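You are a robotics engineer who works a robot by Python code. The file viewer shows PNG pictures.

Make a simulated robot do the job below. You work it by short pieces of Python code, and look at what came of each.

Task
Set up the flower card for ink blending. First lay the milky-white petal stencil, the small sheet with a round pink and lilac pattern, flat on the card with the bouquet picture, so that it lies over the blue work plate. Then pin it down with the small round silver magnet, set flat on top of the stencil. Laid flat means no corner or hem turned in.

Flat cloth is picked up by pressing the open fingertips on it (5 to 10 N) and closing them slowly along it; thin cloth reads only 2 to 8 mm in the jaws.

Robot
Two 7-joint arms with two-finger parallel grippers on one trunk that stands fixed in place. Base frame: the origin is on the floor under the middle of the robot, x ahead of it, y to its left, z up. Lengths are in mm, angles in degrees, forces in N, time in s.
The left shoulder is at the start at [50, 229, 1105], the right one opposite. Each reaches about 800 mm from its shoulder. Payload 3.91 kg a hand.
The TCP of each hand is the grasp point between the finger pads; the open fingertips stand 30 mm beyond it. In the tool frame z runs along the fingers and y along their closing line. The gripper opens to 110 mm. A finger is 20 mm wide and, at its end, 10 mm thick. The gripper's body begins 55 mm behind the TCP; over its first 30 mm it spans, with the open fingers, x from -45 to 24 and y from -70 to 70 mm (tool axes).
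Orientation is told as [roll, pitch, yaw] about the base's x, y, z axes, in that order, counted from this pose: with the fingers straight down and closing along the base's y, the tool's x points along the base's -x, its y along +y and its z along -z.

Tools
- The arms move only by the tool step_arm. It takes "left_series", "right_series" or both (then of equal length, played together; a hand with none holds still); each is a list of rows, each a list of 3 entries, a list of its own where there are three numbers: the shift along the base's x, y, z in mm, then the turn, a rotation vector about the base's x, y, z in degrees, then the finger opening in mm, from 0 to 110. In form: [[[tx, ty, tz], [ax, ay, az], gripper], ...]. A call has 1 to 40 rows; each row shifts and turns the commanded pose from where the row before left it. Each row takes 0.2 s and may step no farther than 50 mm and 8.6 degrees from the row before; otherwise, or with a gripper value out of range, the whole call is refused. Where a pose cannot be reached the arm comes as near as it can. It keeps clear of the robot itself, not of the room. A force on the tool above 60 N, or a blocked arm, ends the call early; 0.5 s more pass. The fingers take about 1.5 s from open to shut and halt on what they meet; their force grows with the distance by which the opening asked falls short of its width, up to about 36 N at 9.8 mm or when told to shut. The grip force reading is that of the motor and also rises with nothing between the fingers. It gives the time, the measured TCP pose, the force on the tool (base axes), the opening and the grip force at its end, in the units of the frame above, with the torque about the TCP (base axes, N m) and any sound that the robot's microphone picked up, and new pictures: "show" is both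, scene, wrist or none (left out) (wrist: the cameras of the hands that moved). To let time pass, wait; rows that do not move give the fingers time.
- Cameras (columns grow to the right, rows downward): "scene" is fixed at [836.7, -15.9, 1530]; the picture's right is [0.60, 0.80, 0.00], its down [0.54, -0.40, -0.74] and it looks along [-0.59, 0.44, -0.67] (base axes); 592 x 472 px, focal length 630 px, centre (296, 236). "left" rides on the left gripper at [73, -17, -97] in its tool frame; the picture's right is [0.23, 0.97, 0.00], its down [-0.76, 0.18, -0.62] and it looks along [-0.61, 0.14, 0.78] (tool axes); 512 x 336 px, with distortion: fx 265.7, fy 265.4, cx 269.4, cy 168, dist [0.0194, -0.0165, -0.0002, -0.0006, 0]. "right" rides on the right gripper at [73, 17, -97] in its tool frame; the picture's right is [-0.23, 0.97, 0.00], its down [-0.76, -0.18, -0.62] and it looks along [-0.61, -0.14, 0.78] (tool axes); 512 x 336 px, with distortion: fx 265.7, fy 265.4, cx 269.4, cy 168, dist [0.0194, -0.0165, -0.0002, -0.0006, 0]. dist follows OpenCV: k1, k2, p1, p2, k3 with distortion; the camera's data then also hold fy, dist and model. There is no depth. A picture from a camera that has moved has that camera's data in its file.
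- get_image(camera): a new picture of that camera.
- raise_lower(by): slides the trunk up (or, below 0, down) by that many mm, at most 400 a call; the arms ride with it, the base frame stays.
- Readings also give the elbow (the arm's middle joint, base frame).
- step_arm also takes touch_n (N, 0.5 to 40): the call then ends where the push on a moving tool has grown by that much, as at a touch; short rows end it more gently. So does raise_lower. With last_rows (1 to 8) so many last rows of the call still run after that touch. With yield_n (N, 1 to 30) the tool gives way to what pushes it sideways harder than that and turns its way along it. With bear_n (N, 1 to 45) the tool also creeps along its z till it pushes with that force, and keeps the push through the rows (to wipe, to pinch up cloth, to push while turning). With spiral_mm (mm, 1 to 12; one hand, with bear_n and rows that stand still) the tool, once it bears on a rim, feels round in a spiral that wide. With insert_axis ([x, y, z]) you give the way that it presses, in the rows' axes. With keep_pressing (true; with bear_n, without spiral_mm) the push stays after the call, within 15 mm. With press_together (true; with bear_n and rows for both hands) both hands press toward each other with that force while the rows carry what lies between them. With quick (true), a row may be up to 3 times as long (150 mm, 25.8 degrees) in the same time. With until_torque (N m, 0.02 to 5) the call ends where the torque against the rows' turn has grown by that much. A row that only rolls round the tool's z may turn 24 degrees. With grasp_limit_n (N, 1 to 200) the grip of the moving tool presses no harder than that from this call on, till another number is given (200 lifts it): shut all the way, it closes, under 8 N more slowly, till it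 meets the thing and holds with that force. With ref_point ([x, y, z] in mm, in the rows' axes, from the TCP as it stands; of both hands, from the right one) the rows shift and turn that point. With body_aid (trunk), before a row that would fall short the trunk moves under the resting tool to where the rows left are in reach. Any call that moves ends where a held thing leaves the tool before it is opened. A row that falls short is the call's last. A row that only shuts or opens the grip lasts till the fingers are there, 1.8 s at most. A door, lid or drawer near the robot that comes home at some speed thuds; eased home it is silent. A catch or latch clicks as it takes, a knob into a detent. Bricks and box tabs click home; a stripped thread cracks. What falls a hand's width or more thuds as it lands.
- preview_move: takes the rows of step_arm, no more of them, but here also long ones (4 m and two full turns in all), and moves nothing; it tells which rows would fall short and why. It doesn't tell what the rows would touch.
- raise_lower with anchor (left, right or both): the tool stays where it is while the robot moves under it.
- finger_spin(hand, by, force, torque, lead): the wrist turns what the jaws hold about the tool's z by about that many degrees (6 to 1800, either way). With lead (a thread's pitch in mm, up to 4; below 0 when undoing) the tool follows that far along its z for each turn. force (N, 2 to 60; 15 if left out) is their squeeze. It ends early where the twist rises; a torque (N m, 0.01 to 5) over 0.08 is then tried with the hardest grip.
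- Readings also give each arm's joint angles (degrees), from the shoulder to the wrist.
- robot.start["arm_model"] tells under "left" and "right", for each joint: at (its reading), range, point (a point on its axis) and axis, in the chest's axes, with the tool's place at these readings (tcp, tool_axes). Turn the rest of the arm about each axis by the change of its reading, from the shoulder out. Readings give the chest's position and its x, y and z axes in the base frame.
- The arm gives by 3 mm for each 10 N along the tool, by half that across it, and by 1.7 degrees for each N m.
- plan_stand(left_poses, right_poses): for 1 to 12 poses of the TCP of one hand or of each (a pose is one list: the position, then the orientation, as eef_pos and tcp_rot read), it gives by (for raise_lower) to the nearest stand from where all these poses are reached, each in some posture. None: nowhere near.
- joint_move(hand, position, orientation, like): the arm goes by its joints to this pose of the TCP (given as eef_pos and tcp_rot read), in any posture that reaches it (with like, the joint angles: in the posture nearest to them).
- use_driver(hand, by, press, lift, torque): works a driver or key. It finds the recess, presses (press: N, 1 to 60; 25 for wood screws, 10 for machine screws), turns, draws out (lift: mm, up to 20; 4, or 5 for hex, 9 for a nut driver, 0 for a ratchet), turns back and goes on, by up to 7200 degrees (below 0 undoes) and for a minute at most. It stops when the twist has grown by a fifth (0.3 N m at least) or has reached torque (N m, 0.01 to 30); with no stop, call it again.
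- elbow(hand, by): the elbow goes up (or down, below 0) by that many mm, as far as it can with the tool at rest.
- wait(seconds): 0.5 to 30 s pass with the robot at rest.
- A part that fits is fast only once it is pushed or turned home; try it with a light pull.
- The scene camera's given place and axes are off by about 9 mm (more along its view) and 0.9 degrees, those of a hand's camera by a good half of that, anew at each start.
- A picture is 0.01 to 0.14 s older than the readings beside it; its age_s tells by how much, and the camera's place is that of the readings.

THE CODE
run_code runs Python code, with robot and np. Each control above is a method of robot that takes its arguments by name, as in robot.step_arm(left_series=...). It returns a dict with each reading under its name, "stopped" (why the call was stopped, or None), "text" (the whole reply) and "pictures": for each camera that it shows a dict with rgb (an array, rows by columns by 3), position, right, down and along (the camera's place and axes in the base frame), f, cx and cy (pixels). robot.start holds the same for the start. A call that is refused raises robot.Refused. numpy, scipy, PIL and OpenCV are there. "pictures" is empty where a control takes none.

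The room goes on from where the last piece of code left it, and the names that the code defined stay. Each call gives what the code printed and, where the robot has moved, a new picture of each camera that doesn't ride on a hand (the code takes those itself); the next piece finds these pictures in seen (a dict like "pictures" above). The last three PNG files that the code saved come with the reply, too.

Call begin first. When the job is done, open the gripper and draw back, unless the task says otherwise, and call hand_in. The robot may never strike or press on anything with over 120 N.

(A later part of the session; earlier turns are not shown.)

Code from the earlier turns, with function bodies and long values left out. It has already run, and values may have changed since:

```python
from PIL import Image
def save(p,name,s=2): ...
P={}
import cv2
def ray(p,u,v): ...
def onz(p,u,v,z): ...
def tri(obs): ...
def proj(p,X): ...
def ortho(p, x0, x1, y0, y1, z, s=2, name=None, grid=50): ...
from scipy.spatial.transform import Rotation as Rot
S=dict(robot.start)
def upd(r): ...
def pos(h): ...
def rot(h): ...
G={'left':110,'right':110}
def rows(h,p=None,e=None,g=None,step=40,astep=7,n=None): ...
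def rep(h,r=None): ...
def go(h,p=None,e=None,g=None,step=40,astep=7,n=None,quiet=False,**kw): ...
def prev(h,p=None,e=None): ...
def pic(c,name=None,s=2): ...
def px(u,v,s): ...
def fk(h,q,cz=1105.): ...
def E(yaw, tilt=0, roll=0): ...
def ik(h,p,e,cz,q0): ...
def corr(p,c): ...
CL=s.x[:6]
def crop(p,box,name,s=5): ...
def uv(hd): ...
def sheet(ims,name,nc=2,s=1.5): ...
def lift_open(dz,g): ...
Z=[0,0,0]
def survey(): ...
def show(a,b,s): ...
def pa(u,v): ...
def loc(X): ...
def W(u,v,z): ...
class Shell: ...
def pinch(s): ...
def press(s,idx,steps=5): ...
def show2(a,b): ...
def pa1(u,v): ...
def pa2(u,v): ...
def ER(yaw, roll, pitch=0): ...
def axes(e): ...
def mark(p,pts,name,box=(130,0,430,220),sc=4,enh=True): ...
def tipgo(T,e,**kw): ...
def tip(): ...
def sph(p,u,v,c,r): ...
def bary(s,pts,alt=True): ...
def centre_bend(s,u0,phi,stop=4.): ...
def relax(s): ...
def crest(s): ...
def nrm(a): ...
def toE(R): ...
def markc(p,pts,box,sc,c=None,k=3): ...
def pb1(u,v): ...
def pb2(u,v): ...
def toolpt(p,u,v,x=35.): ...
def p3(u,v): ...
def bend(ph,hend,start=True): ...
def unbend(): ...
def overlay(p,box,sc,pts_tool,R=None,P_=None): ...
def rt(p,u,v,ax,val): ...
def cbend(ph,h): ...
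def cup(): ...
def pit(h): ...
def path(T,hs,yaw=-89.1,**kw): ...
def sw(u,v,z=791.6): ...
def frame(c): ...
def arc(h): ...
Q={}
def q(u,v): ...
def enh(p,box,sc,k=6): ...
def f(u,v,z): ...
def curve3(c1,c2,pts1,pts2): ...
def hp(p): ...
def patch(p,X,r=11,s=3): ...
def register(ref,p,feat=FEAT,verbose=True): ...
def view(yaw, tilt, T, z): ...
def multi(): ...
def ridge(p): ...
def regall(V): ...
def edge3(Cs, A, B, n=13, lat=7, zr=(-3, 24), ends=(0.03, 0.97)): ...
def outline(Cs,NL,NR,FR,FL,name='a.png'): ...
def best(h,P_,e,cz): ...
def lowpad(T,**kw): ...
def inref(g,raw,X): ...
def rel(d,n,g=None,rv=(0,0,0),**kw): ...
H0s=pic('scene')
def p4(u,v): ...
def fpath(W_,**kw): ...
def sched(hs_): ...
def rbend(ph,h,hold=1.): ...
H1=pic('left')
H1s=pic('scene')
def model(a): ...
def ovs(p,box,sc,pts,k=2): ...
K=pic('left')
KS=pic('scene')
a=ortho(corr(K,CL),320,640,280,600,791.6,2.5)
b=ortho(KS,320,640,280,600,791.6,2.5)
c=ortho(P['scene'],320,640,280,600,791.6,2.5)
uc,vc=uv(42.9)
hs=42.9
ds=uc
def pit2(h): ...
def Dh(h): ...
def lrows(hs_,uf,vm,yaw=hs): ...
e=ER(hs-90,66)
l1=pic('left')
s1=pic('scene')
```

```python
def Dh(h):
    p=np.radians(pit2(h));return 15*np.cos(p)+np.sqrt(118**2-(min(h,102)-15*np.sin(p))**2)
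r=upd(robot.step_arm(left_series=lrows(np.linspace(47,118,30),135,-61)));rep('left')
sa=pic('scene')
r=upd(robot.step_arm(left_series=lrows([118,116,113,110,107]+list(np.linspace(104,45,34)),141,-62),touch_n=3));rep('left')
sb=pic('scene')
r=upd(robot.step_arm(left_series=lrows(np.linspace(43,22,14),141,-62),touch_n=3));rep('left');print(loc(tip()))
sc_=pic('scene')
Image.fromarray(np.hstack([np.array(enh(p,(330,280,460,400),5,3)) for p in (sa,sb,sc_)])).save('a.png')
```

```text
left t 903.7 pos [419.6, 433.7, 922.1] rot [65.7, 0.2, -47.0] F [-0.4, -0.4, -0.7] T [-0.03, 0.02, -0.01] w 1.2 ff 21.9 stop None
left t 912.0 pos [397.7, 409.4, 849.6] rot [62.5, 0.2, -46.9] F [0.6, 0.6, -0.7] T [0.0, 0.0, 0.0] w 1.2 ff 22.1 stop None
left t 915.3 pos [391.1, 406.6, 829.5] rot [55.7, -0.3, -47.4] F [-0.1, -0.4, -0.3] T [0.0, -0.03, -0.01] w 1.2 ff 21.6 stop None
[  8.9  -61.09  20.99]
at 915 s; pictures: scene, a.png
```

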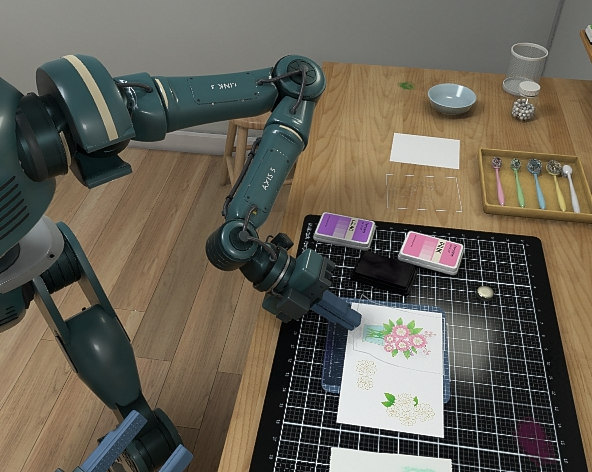

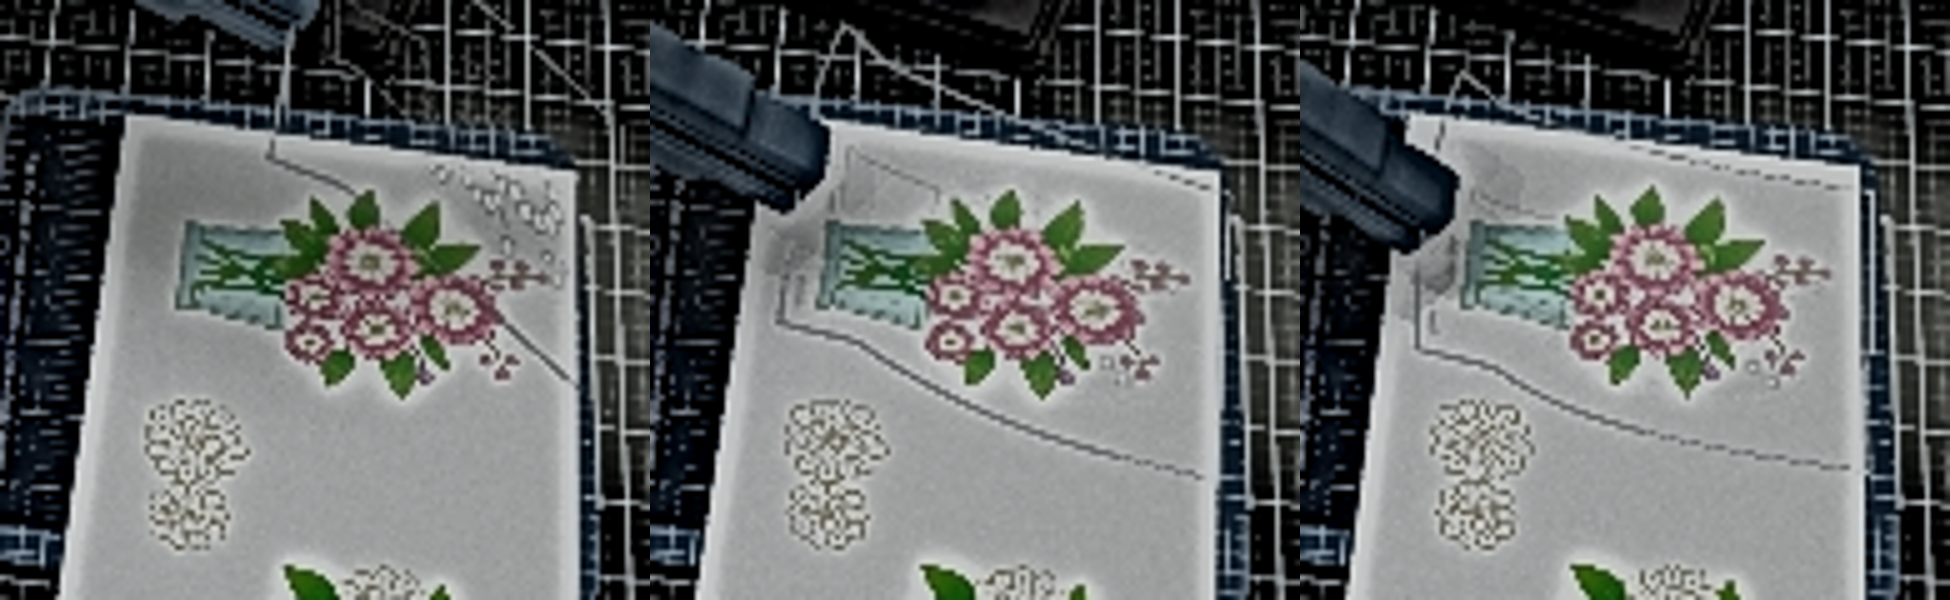

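```python
rel(-3*ds,5)
r=upd(robot.step_arm(left_series=[[Z,Z,w] for w in (4,8,10,10,10)]));G['left']=10;rep('left')
sa=pic('scene')
rel(-12*ds+[0,0,1],12)
rel(-12*ds+[0,0,6],6)
sb=pic('scene')
rel(np.array([0,0,45.]),8)
go('left',W(-10,-64,885),E(43,10),g=110,step=12,astep=6,quiet=True);upd(robot.wait(seconds=1))
MV=multi();sc_=pic('scene')
Image.fromarray(np.hstack([np.array(enh(p,(330,280,460,400),5,3)) for p in (sa,sb,sc_)])).save('b.png')
sheet([np.array(enh(p,(130,0,430,230),2,5)) for p in MV if p is not None],'a.png',2,1)
```

```text
left t 916.6 pos [388.9, 405.5, 830.8] rot [55.7, -0.3, -47.4] F [-0.1, 0.0, -0.4] T [0.01, -0.03, -0.02] w 1.2 ff 21.9 stop None
left t 917.8 pos [388.8, 405.5, 830.7] rot [55.7, -0.2, -47.4] F [-0.2, 0.3, 0.2] T [0.01, -0.01, -0.03] w 8.7 ff 0.2 stop None
left t 920.4 pos [381.7, 398.6, 832.0] rot [55.8, -0.2, -47.4] F [0.8, 0.4, -0.2] T [-0.01, 0.03, 0.0] w 8.7 ff 0.1 stop None
left t 922.0 pos [371.3, 389.2, 838.2] rot [55.7, -0.2, -47.5] F [-0.4, 0.7, -0.2] T [0.0, 0.03, 0.03] w 8.7 ff 0.1 stop None
left t 923.8 pos [375.0, 389.0, 875.8] rot [55.7, -0.2, -47.3] F [0.4, 0.0, 0.0] T [-0.01, -0.02, 0.0] w 8.7 ff 0.0 stop None
at 944 s; pictures: scene, b.png, a.png
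```

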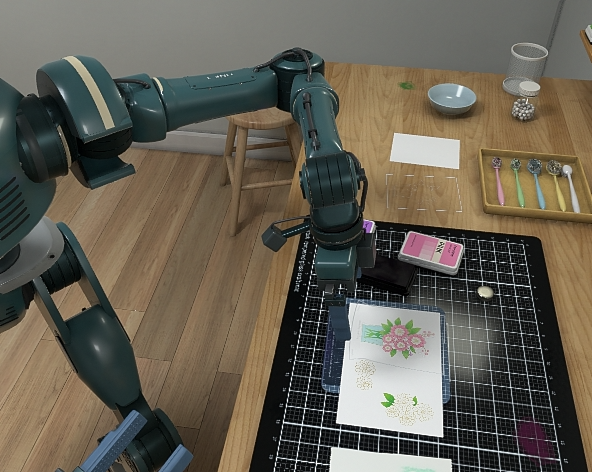

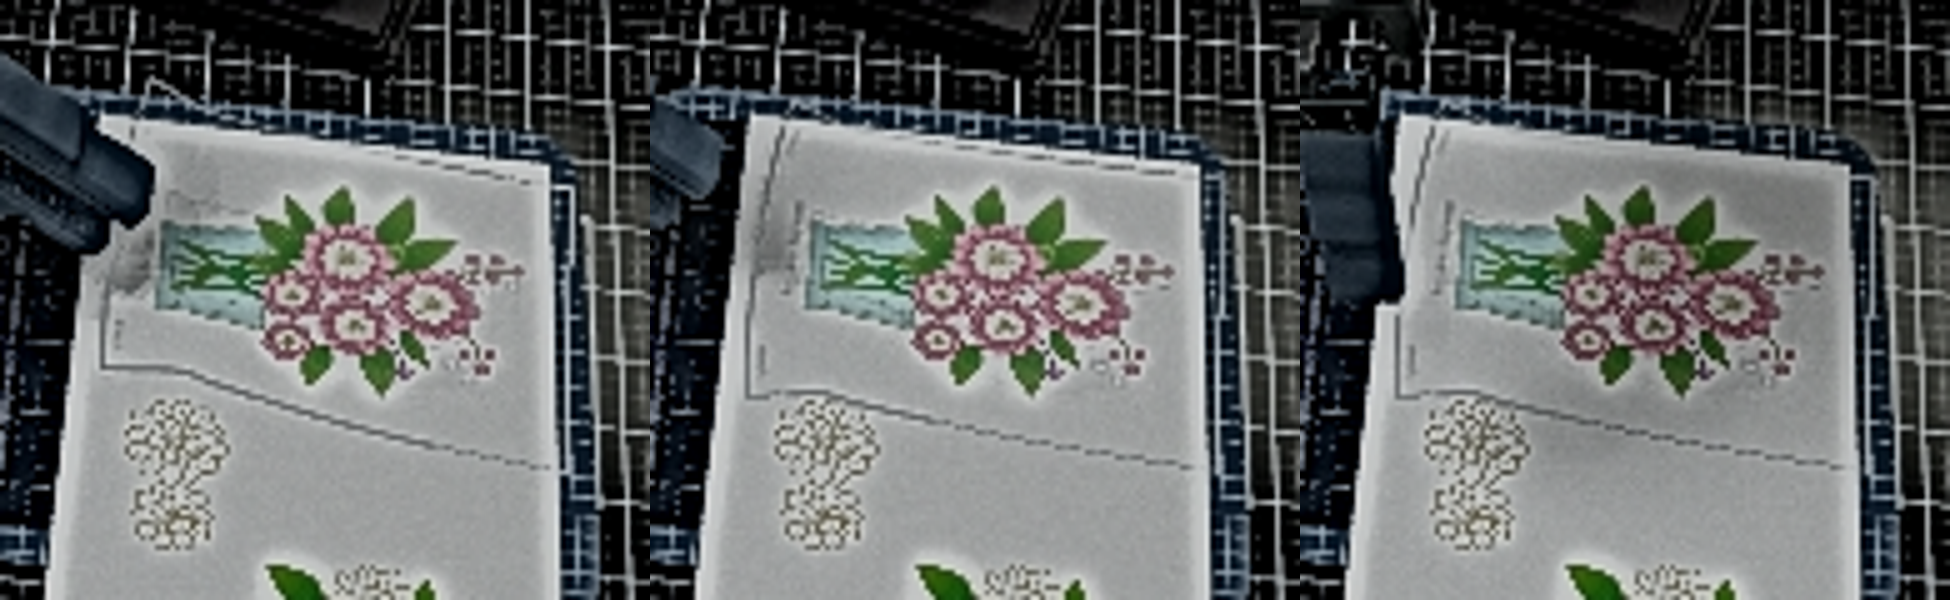

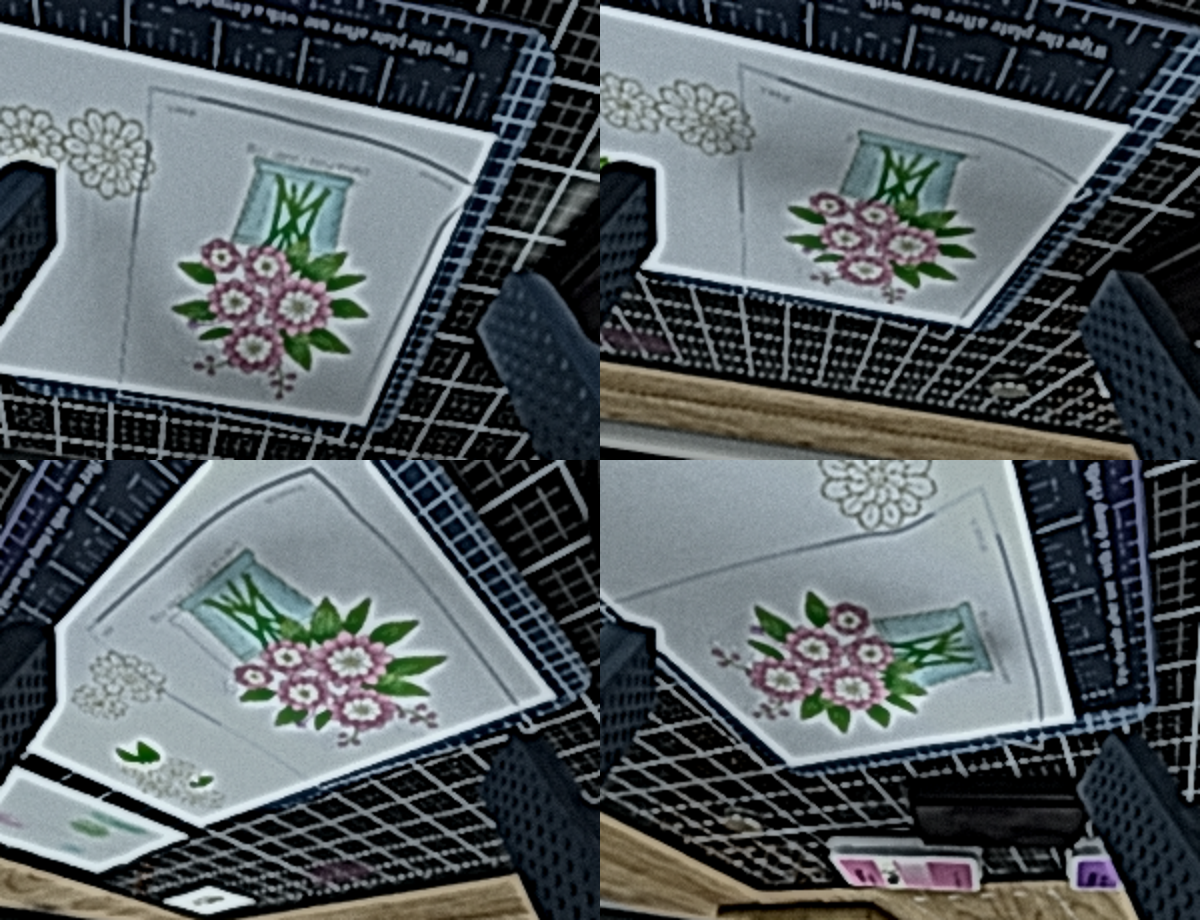

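```python
def ridge(p):
    g=p['rgb'].astype(np.float32).mean(2);s=cv2.GaussianBlur(g,(0,0),.9)
    med=cv2.medianBlur(g.astype(np.uint8),9).astype(np.float32);med=cv2.GaussianBlur(med,(0,0),1)
    d=s-med;r=np.where(med>150,-d/8,np.where(med<110,d/120,0))
    return np.clip(r,-.5,1.2)
Cs=regall(MV)
def p2(u,v,i=0,j=0): x,y=px(u-600*j,v-460*i,2);return x+130,y
for nm,obs in dict(NR=[(0,152,88,0,0),(1,741,66,0,1),(2,90,627,1,0),(3,982,490,1,1)],NL=[(0,478,187,0,0),(1,1092,195,0,1),(2,312,470,1,0),(3,1041,746,1,1)],FL=[(0,349,428,0,0),(1,947,335,0,1),(2,527,728,1,0)],cNL=[(0,497,133,0,0),(1,1129,127,0,1),(3,1074,720,1,1)],cFL=[(0,366,424,0,0),(1,969,327,0,1),(2,554,698,1,0),(3,789,766,1,1)]).items():
    X,e=tri([(Cs[k],*p2(u,v,i,j)) for k,u,v,i,j in obs]);print(nm,loc(X).round(1),np.round(e,1));Q[nm]=loc(X)
Es=outline(Cs,Q['NL'][:2],Q['NR'][:2],Q['NR'][:2]+Q['FL'][:2]-Q['NL'][:2],Q['FL'][:2])
```

```text
NR [   5.9 -108.7   -0.4] [0.4 0.7 0.7 0.6]
NL [ 5.9 -4.5 13.9] [0.3 1.  0.3 1.2]
FL [129.2  -5.3   9.8] [2.2 1.5 1.9]
cNL [-7.2  0.2 -0.8] [0.5 0.4 0.3]
cFL [132.7   5.7   0.5] [1.4 0.9 0.4 1.2]
front [ 5. -8.] [   5. -106.] z [12.5, 10.5, 8.5, 8.0, 7.0, 7.0, 7.5, 7.0, 6.5, 6.0, 4.5, 2.5, 0.5]
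right [  10. -109.] [ 126. -110.] z [2.0, 3.5, 5.0, 5.0, 4.0, 3.5, 2.5, 2.0, 1.5, 1.5, 1.5, 2.0, 1.5]
left [10. -7.] [126.  -5.] z [6.5, 6.5, 6.0, 5.5, 5.0, 4.5, 4.5, 4.5, 5.0, 5.0, 5.0, 5.0, 8.0]
far [136.  -8.] [ 136. -106.] z [9.5, 8.5, 7.5, 6.5, 6.0, 3.5, 0.5, 1.0, 1.5, 1.5, 1.5, 1.5, 1.5]
at 944 s; pictures: a.png
```

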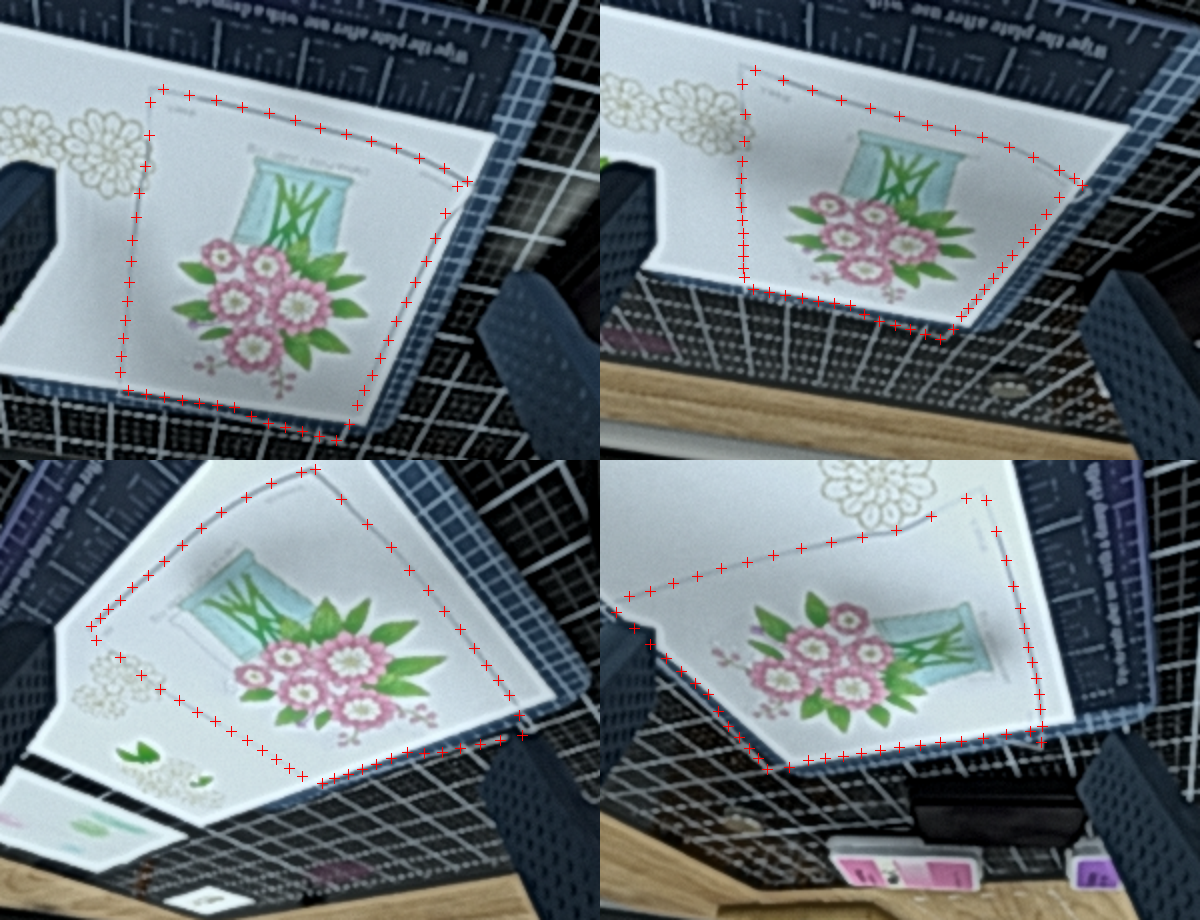

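```python
go('left',W(168,-57,870),E(45,0),g=60,step=14,astep=5);upd(robot.wait(seconds=1))
go('left',W(168,-57,832),step=8)
go('left',W(168,-57,823),step=1,touch_n=2);upd(robot.wait(seconds=.5));print(loc(tip()))
l1=pic('left');s1=pic('scene')
Image.fromarray(np.hstack([np.array(enh(l1,(160,20,400,200),4,4)),np.array(enh(s1,(380,280,500,400),6,3))])).save('a.png')
```

```text
left t 946.9 pos [521.2, 535.0, 871.9] rot [0.0, -0.1, 44.9] F [-0.6, 0.8, -0.4] T [-0.01, 0.01, 0.0] w 60.1 ff 0.0 stop None
left t 949.2 pos [524.1, 533.9, 831.9] rot [0.0, -0.2, 44.9] F [0.4, -0.7, -0.2] T [-0.01, 0.0, 0.0] w 60.1 ff 0.1 stop None
left t 951.3 pos [521.7, 535.1, 821.8] rot [0.0, -0.2, 44.9] F [0.3, -0.5, -0.2] T [0.0, -0.01, -0.02] w 60.1 ff 0.0 stop None
[167.37 -55.64   0.3 ]
at 952 s; pictures: scene, a.png
```

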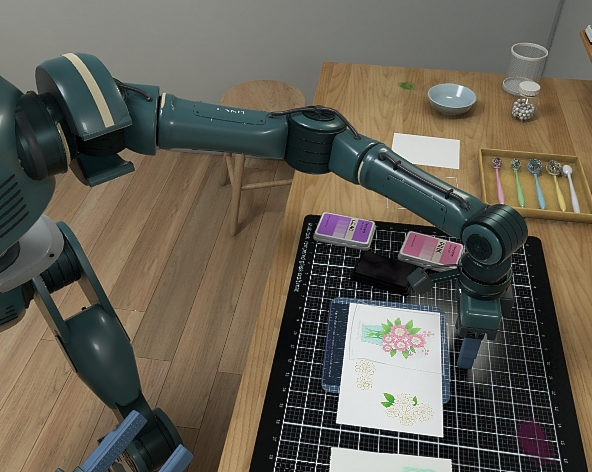

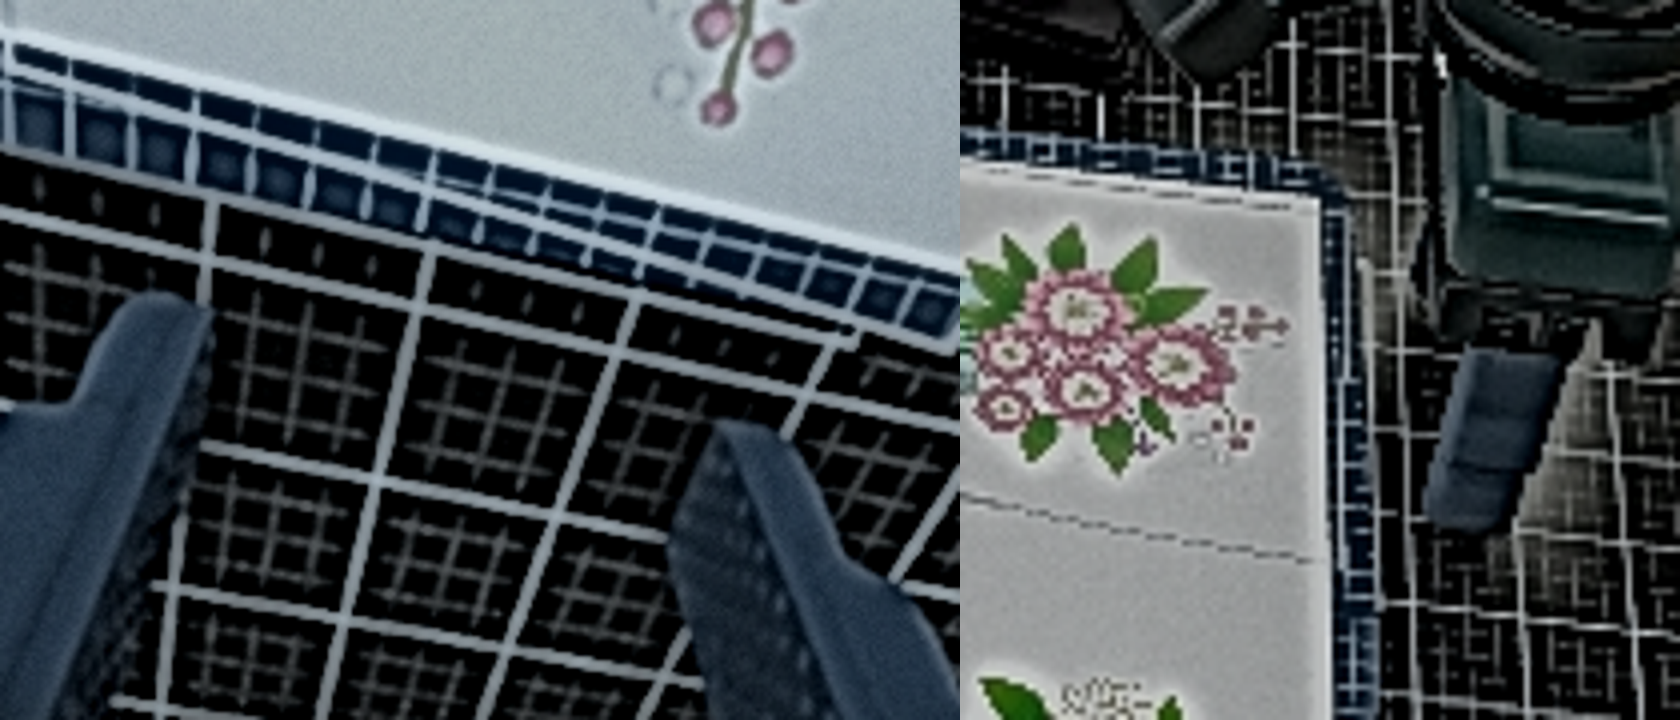

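```python
c=corr(l1,CL)
def p4(u,v): x,y=px(u,v,4);return x+160,y+20
for nm,z,pp in [('stencil',793.3,[(5,88),(430,197),(700,295),(850,340)]),('card',791.6,[(5,47),(430,157),(950,280)]),('plate',790.5,[(5,153),(430,238),(950,342)]),('tips',tip()[2],[(205,310),(722,425)])]:
    print(nm,[loc(onz(c,*p4(*a),z))[:2].round(1).tolist() for a in pp])
```

```text
stencil [[141.9, -109.6], [140.6, -65.0], [142.9, -32.2], [143.2, -12.9]]
card [[138.5, -110.2], [137.1, -65.9], [134.1, -4.7]]
plate [[149.6, -110.3], [145.9, -63.5], [141.2, 0.3]]
tips [[160.9, -86.9], [158.4, -21.8]]
at 952 s; pictures: none, as the robot has not moved
```

```python
d45=uv(45.2)[0]
rel(-14*d45,10,touch_n=2);print(loc(tip()))
dz=791.7-tip()[2]
rel(-8.5*d45+[0,0,dz],14,touch_n=2);print(loc(tip()))
l1=pic('left')
rel(8*d45,6);rel(np.array([0,0,40.]),6)
l2=pic('left');s1=pic('scene')
Image.fromarray(np.hstack([np.array(enh(l1,(160,20,400,200),4,4)),np.array(enh(s1,(330,280,470,400),6,3))])).save('a.png')
```

```text
left t 954.1 pos [514.2, 523.8, 823.3] rot [0.0, -0.2, 44.9] F [-0.6, -0.1, 0.0] T [-0.01, -0.02, 0.01] w 60.1 ff 0.0 stop None
[154.18 -58.81   1.7 ]
left t 957.3 pos [508.5, 519.6, 821.1] rot [0.0, -0.2, 44.9] F [0.7, 0.3, 0.2] T [0.03, -0.01, 0.0] w 60.1 ff 0.0 stop None
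[147.14 -58.    -0.5 ]
left t 959.0 pos [514.2, 523.8, 821.4] rot [0.0, -0.1, 44.9] F [-0.1, -0.5, 0.6] T [0.01, 0.02, 0.0] w 60.1 ff 0.1 stop None
left t 960.4 pos [513.9, 523.9, 861.9] rot [0.0, -0.2, 44.9] F [-0.1, -0.1, -1.1] T [0.03, 0.0, -0.01] w 60.1 ff 0.1 stop None
at 960 s; pictures: scene, a.png
```

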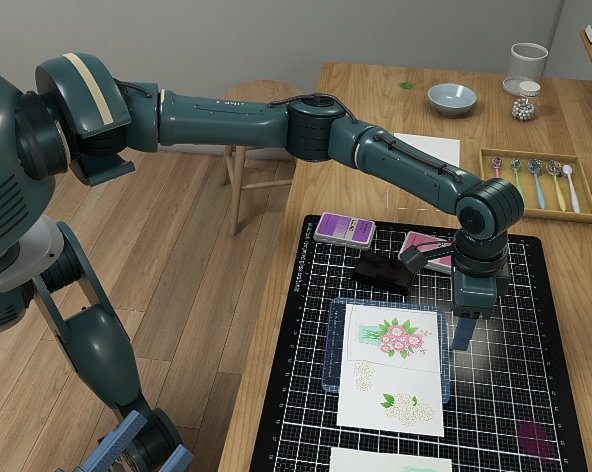

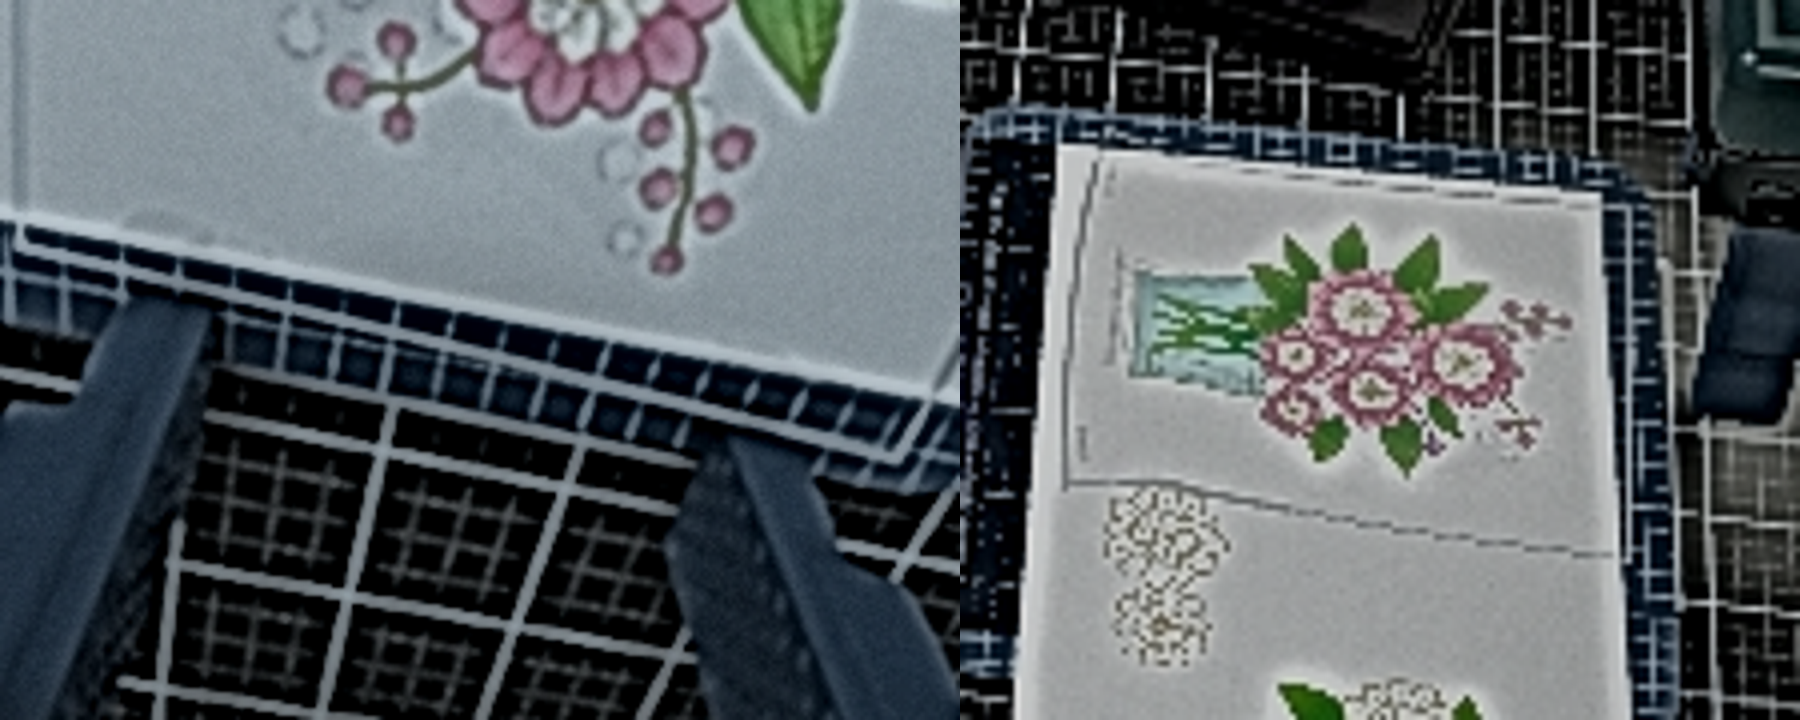

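```python
MG=np.array([467.8,643.0,796.])
go('left',[480,600,890],E(46,0),g=56,step=14)
go('left',[MG[0],MG[1],860],E(46,0),step=10);upd(robot.wait(seconds=1));M1=pic('left');print(S['left_joint angles'],S['left_elbow'])
go('left',[MG[0],MG[1],835],step=6,touch_n=3);upd(robot.wait(seconds=1));M2=pic('left')
t_=np.radians(np.arange(0,360,30));ring=lambda C,r,z:[np.array([C[0]+r*np.cos(a),C[1]+r*np.sin(a),z]) for a in t_]
Image.fromarray(np.hstack([markc(p,ring(MG,13.7,787)+[MG],(200,20,350,170),6,CL,1) for p in (M1,M2)])).save('a.png')
```

```text
left t 962.2 pos [478.2, 602.4, 889.4] rot [0.1, 0.0, 45.9] F [-0.2, -0.2, 0.4] T [0.01, 0.02, -0.03] w 56.0 ff 0.0 stop None
left t 963.8 pos [468.5, 640.7, 860.1] rot [-0.2, 0.0, 46.3] F [0.4, -0.5, 0.2] T [0.01, 0.02, 0.01] w 56.0 ff 0.0 stop None
[77.4, 62.5, -64.4, 39.0, 75.1, -94.3, 20.9] [204.5, 494.7, 1033.6]
left t 966.2 pos [468.9, 643.3, 836.8] rot [-0.1, 0.0, 46.3] F [-0.1, -0.5, 0.4] T [0.01, 0.01, 0.0] w 56.0 ff 0.0 stop None
at 967 s; pictures: scene, a.png
```

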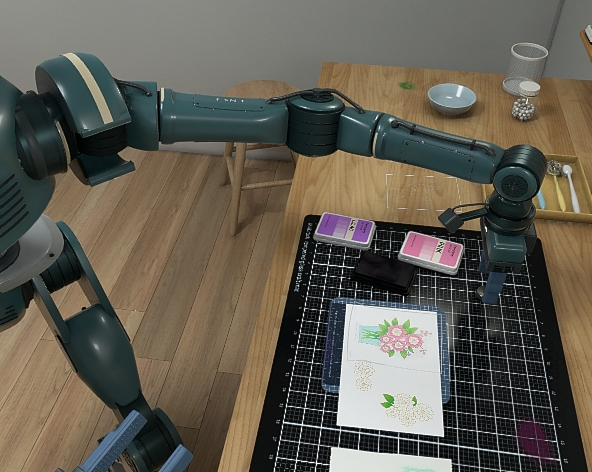

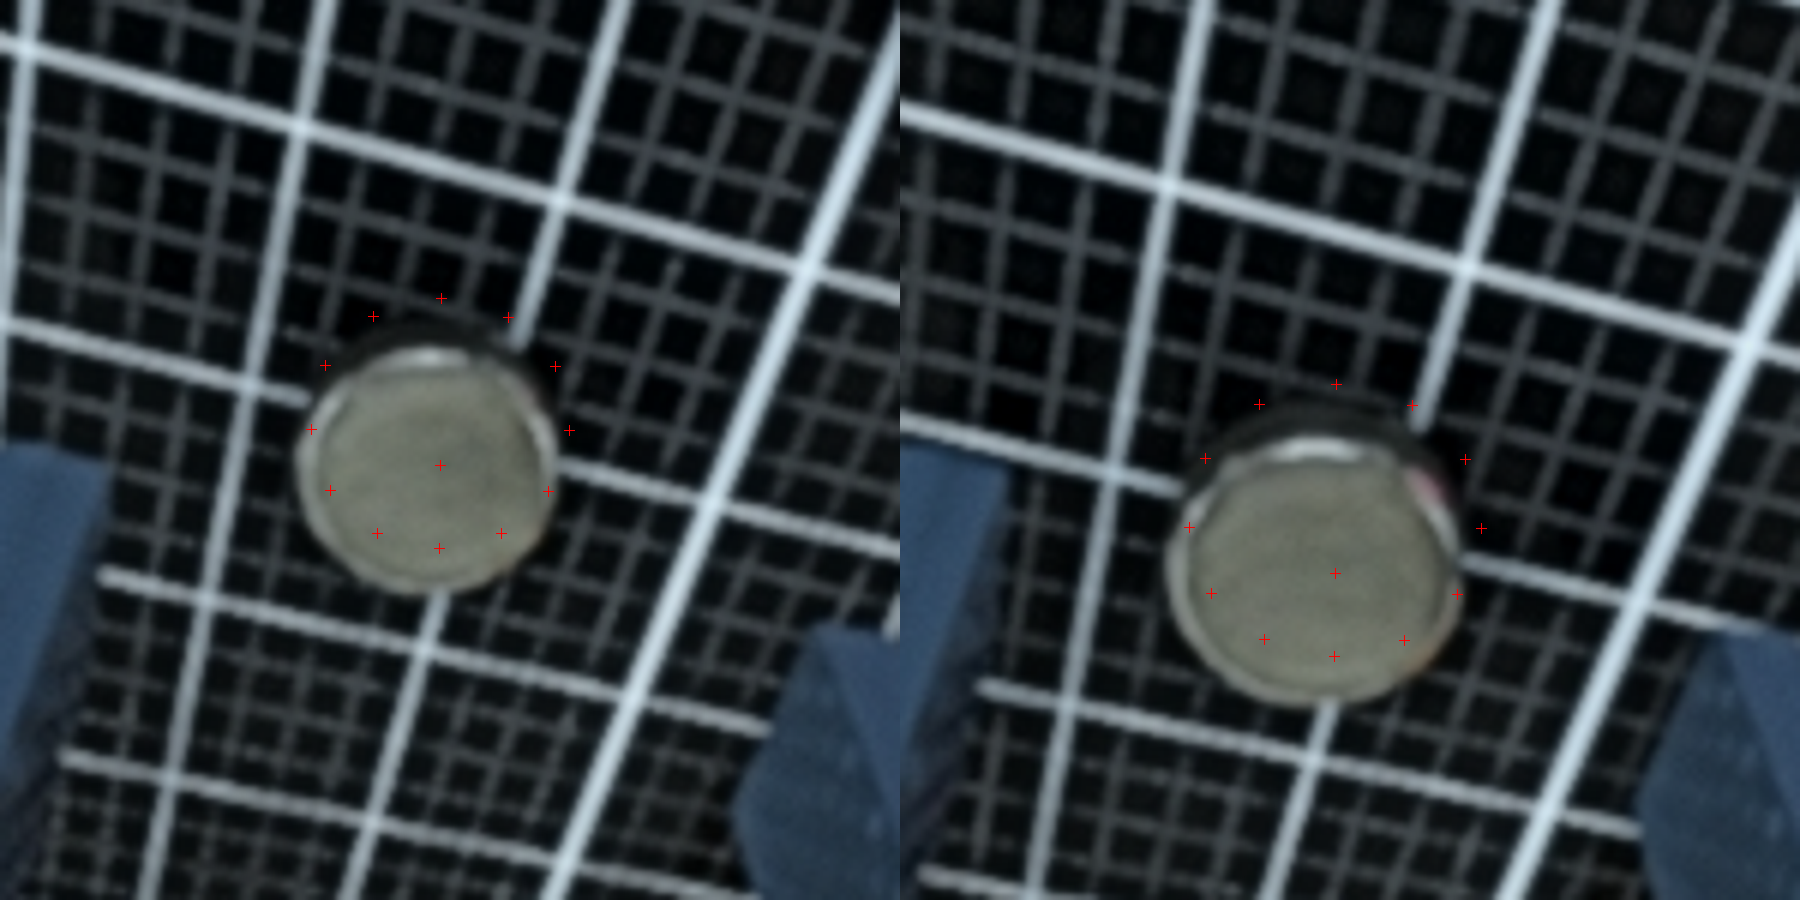

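```python
def p6(u,v): x,y=px(u,v,6);return x+200,y+20
m1=onz(corr(M1,CL),*p6(427,468),795.3);m2=onz(corr(M2,CL),*p6(415,572),795.3);print(m1,m2)
MG=(m1+2*m2)/3
go('left',[MG[0],MG[1],824],g=46,step=2,touch_n=3)
r=upd(robot.step_arm(left_series=[[[0,0,-.3],Z,46]]*36,touch_n=2));rep('left');zt=pos('left')[2]
d=MG-pos('left');d[2]=2.0;rel(d,4)
r=upd(robot.wait(seconds=5));print('base',S['left_mean force']);F0=np.array(S['left_mean force'])
M3=pic('left')
Image.fromarray(markc(M3,[tip()+[0,0,7]],(200,40,350,190),6,CL,1)).save('a.png')
```

```text
[469.26 642.91 795.3 ] [469.5  642.39 795.3 ]
left t 969.0 pos [469.5, 642.1, 822.3] rot [0.0, 0.0, 46.4] F [-0.5, -1.0, 0.0] T [0.0, 0.03, 0.02] w 46.3 ff 0.1 stop None
left t 974.4 pos [469.3, 643.9, 815.4] rot [0.0, -0.1, 46.3] F [-0.2, -0.1, 1.0] T [0.0, 0.0, 0.01] w 46.3 ff 0.2 stop stopped in row 24 (left hand): the force on the tool changed by as much as was asked; the commanded pose now lies on the row's line, as far along as the tool got
left t 975.7 pos [469.0, 640.3, 819.7] rot [0.0, -0.1, 46.4] F [0.1, 0.0, 0.3] T [-0.02, 0.03, -0.01] w 46.3 ff 0.1 stop None
base [0.07, -0.07, -0.05]
at 981 s; pictures: scene, a.png
```

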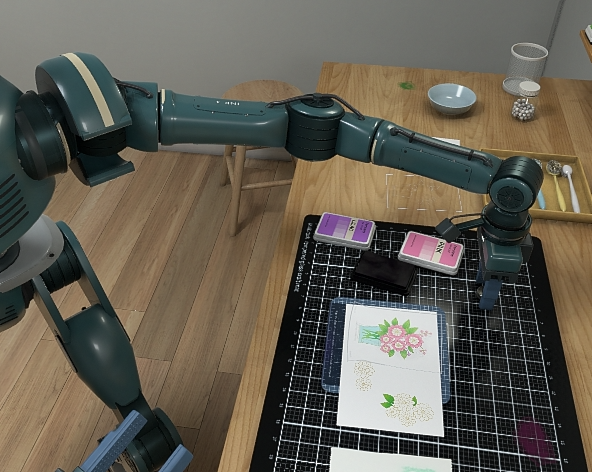

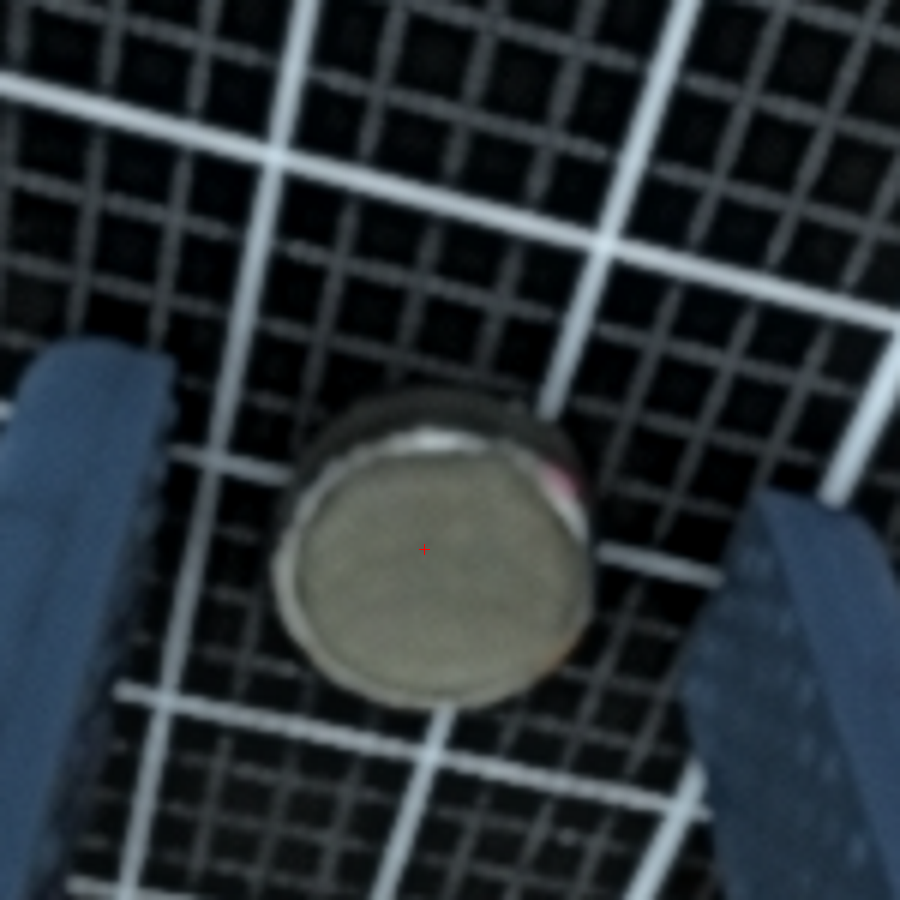

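```python
rel(np.array([.3,1.0,-1.3]),4,touch_n=2)
r=upd(robot.step_arm(left_series=[[Z,Z,w] for w in (40,36,32,29,26,22,18,14,14,14,14)],grasp_limit_n=15));G['left']=14;rep('left')
zg=pos('left')[2]
rel(np.array([0,0,12.]),8)
rel(np.array([0,0,35.]),6)
r=upd(robot.wait(seconds=5));print('held',S['left_mean force'],F0)
M4=pic('left');s1=pic('scene')
Image.fromarray(np.hstack([markc(M4,[tip()+[0,0,7]],(200,40,350,190),6,CL,1),markc(s1,[],(420,220,540,340),7,None,1).__array__()[:840].repeat(1,0) if False else cv2.resize(markc(s1,[],(420,220,540,340),7,None,1),(900,900))])).save('a.png')
```

```text
left t 981.7 pos [469.2, 641.8, 817.4] rot [0.0, -0.1, 46.4] F [0.0, 0.5, 0.3] T [0.02, 0.04, 0.0] w 46.3 ff 0.0 stop None
left t 985.1 pos [469.2, 641.8, 817.3] rot [0.0, -0.1, 46.4] F [-0.1, -0.4, -0.4] T [0.03, 0.02, 0.0] w 25.9 ff 13.5 stop None
left t 987.1 pos [470.5, 642.6, 830.2] rot [0.1, -0.1, 46.4] F [0.0, -0.5, 0.0] T [0.0, 0.0, 0.01] w 25.9 ff 13.8 stop None
left t 988.7 pos [470.4, 642.0, 864.8] rot [0.0, -0.1, 46.4] F [-0.5, 0.0, -0.9] T [-0.04, -0.02, 0.0] w 25.9 ff 13.3 stop None
held [0.01, -0.06, -0.35] [ 0.07 -0.07 -0.05]
at 994 s; pictures: scene, a.png
```

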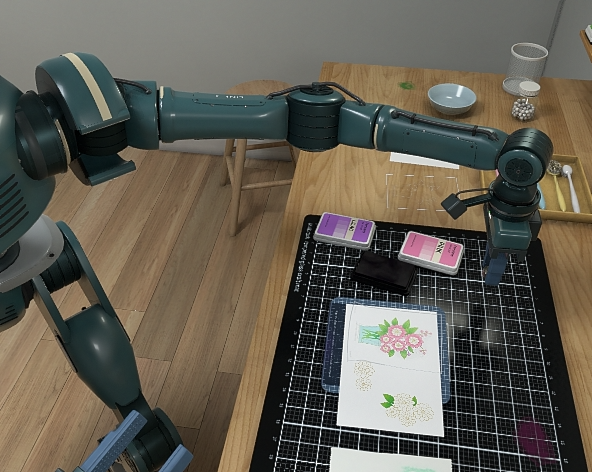

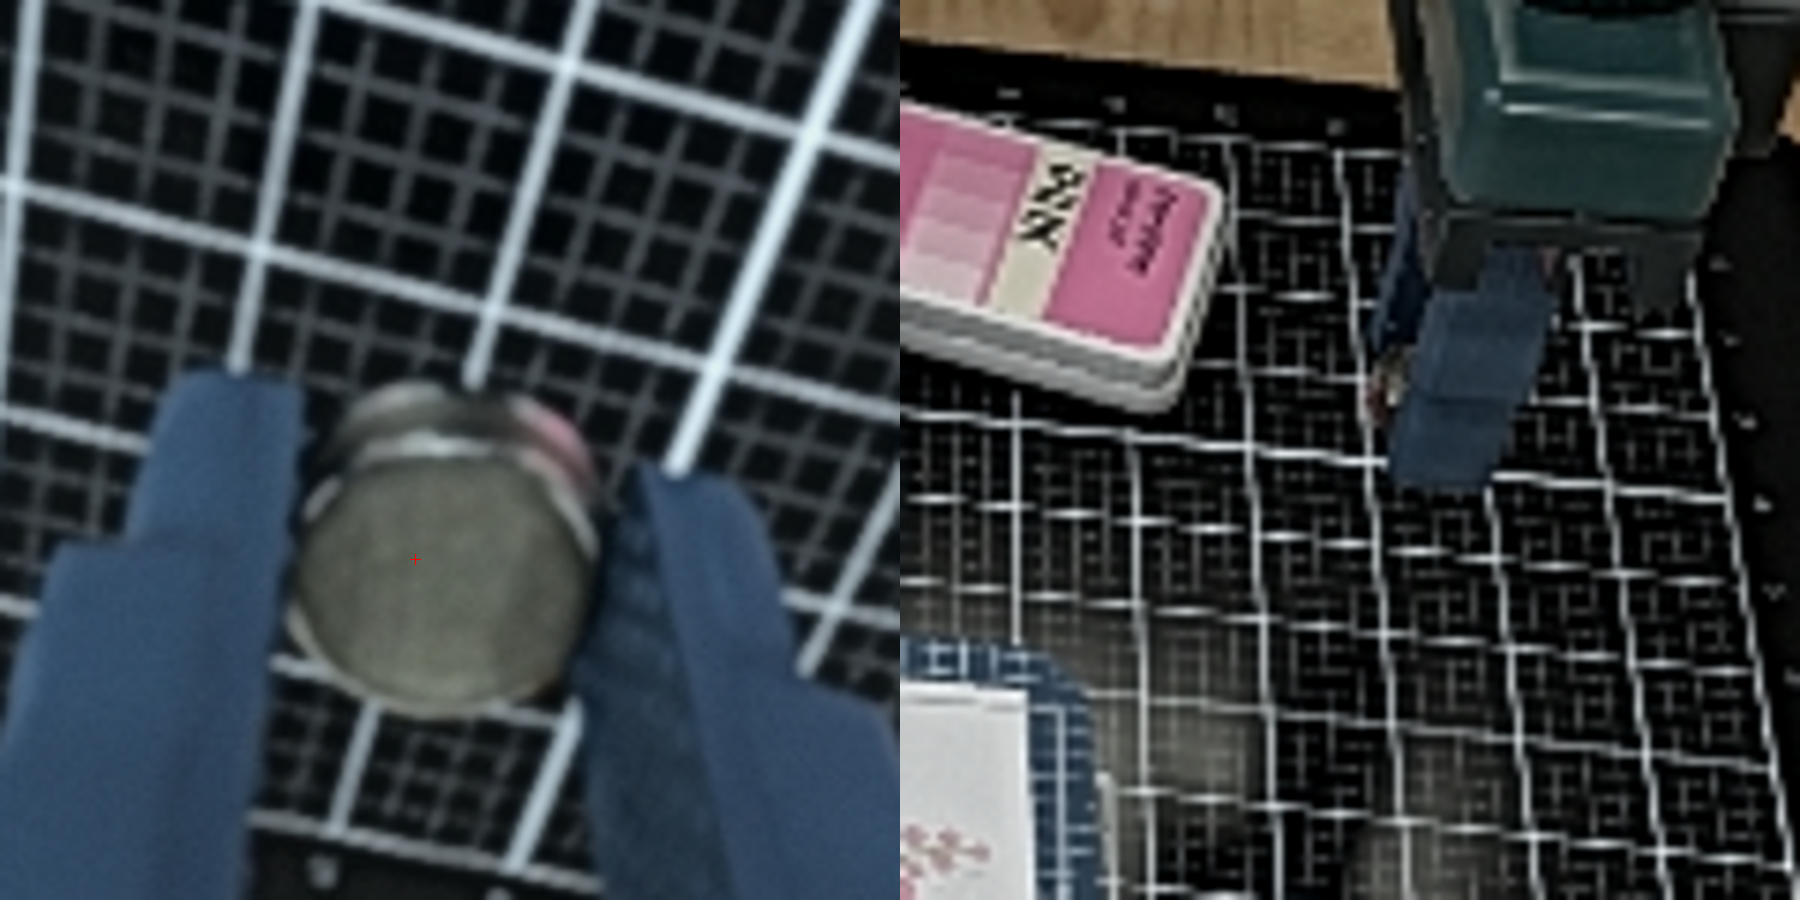

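```python
TG=W(28,-36,0)
go('left',TG+[0,0,875],E(45,0),step=12,astep=3);upd(robot.wait(seconds=1));N1=pic('left')
go('left',TG+[0,0,845],step=5);upd(robot.wait(seconds=3));N2=pic('left');print(S['left_mean force'])
Image.fromarray(np.hstack([markc(p,ring(TG,13.3,795),(170,0,390,200),4,CL,4) for p in (N1,N2)])).save('a.png')
```

```text
left t 997.5 pos [404.3, 453.7, 874.7] rot [0.2, 0.2, 44.9] F [0.0, 0.5, 0.1] T [0.02, 0.02, -0.01] w 25.9 ff 13.0 stop None
left t 1000.1 pos [407.1, 456.0, 845.1] rot [0.1, 0.2, 44.9] F [0.5, 0.8, 0.0] T [-0.04, 0.0, -0.02] w 25.9 ff 13.9 stop None
[-0.14, -0.04, -0.36]
at 1003 s; pictures: scene, a.png
```

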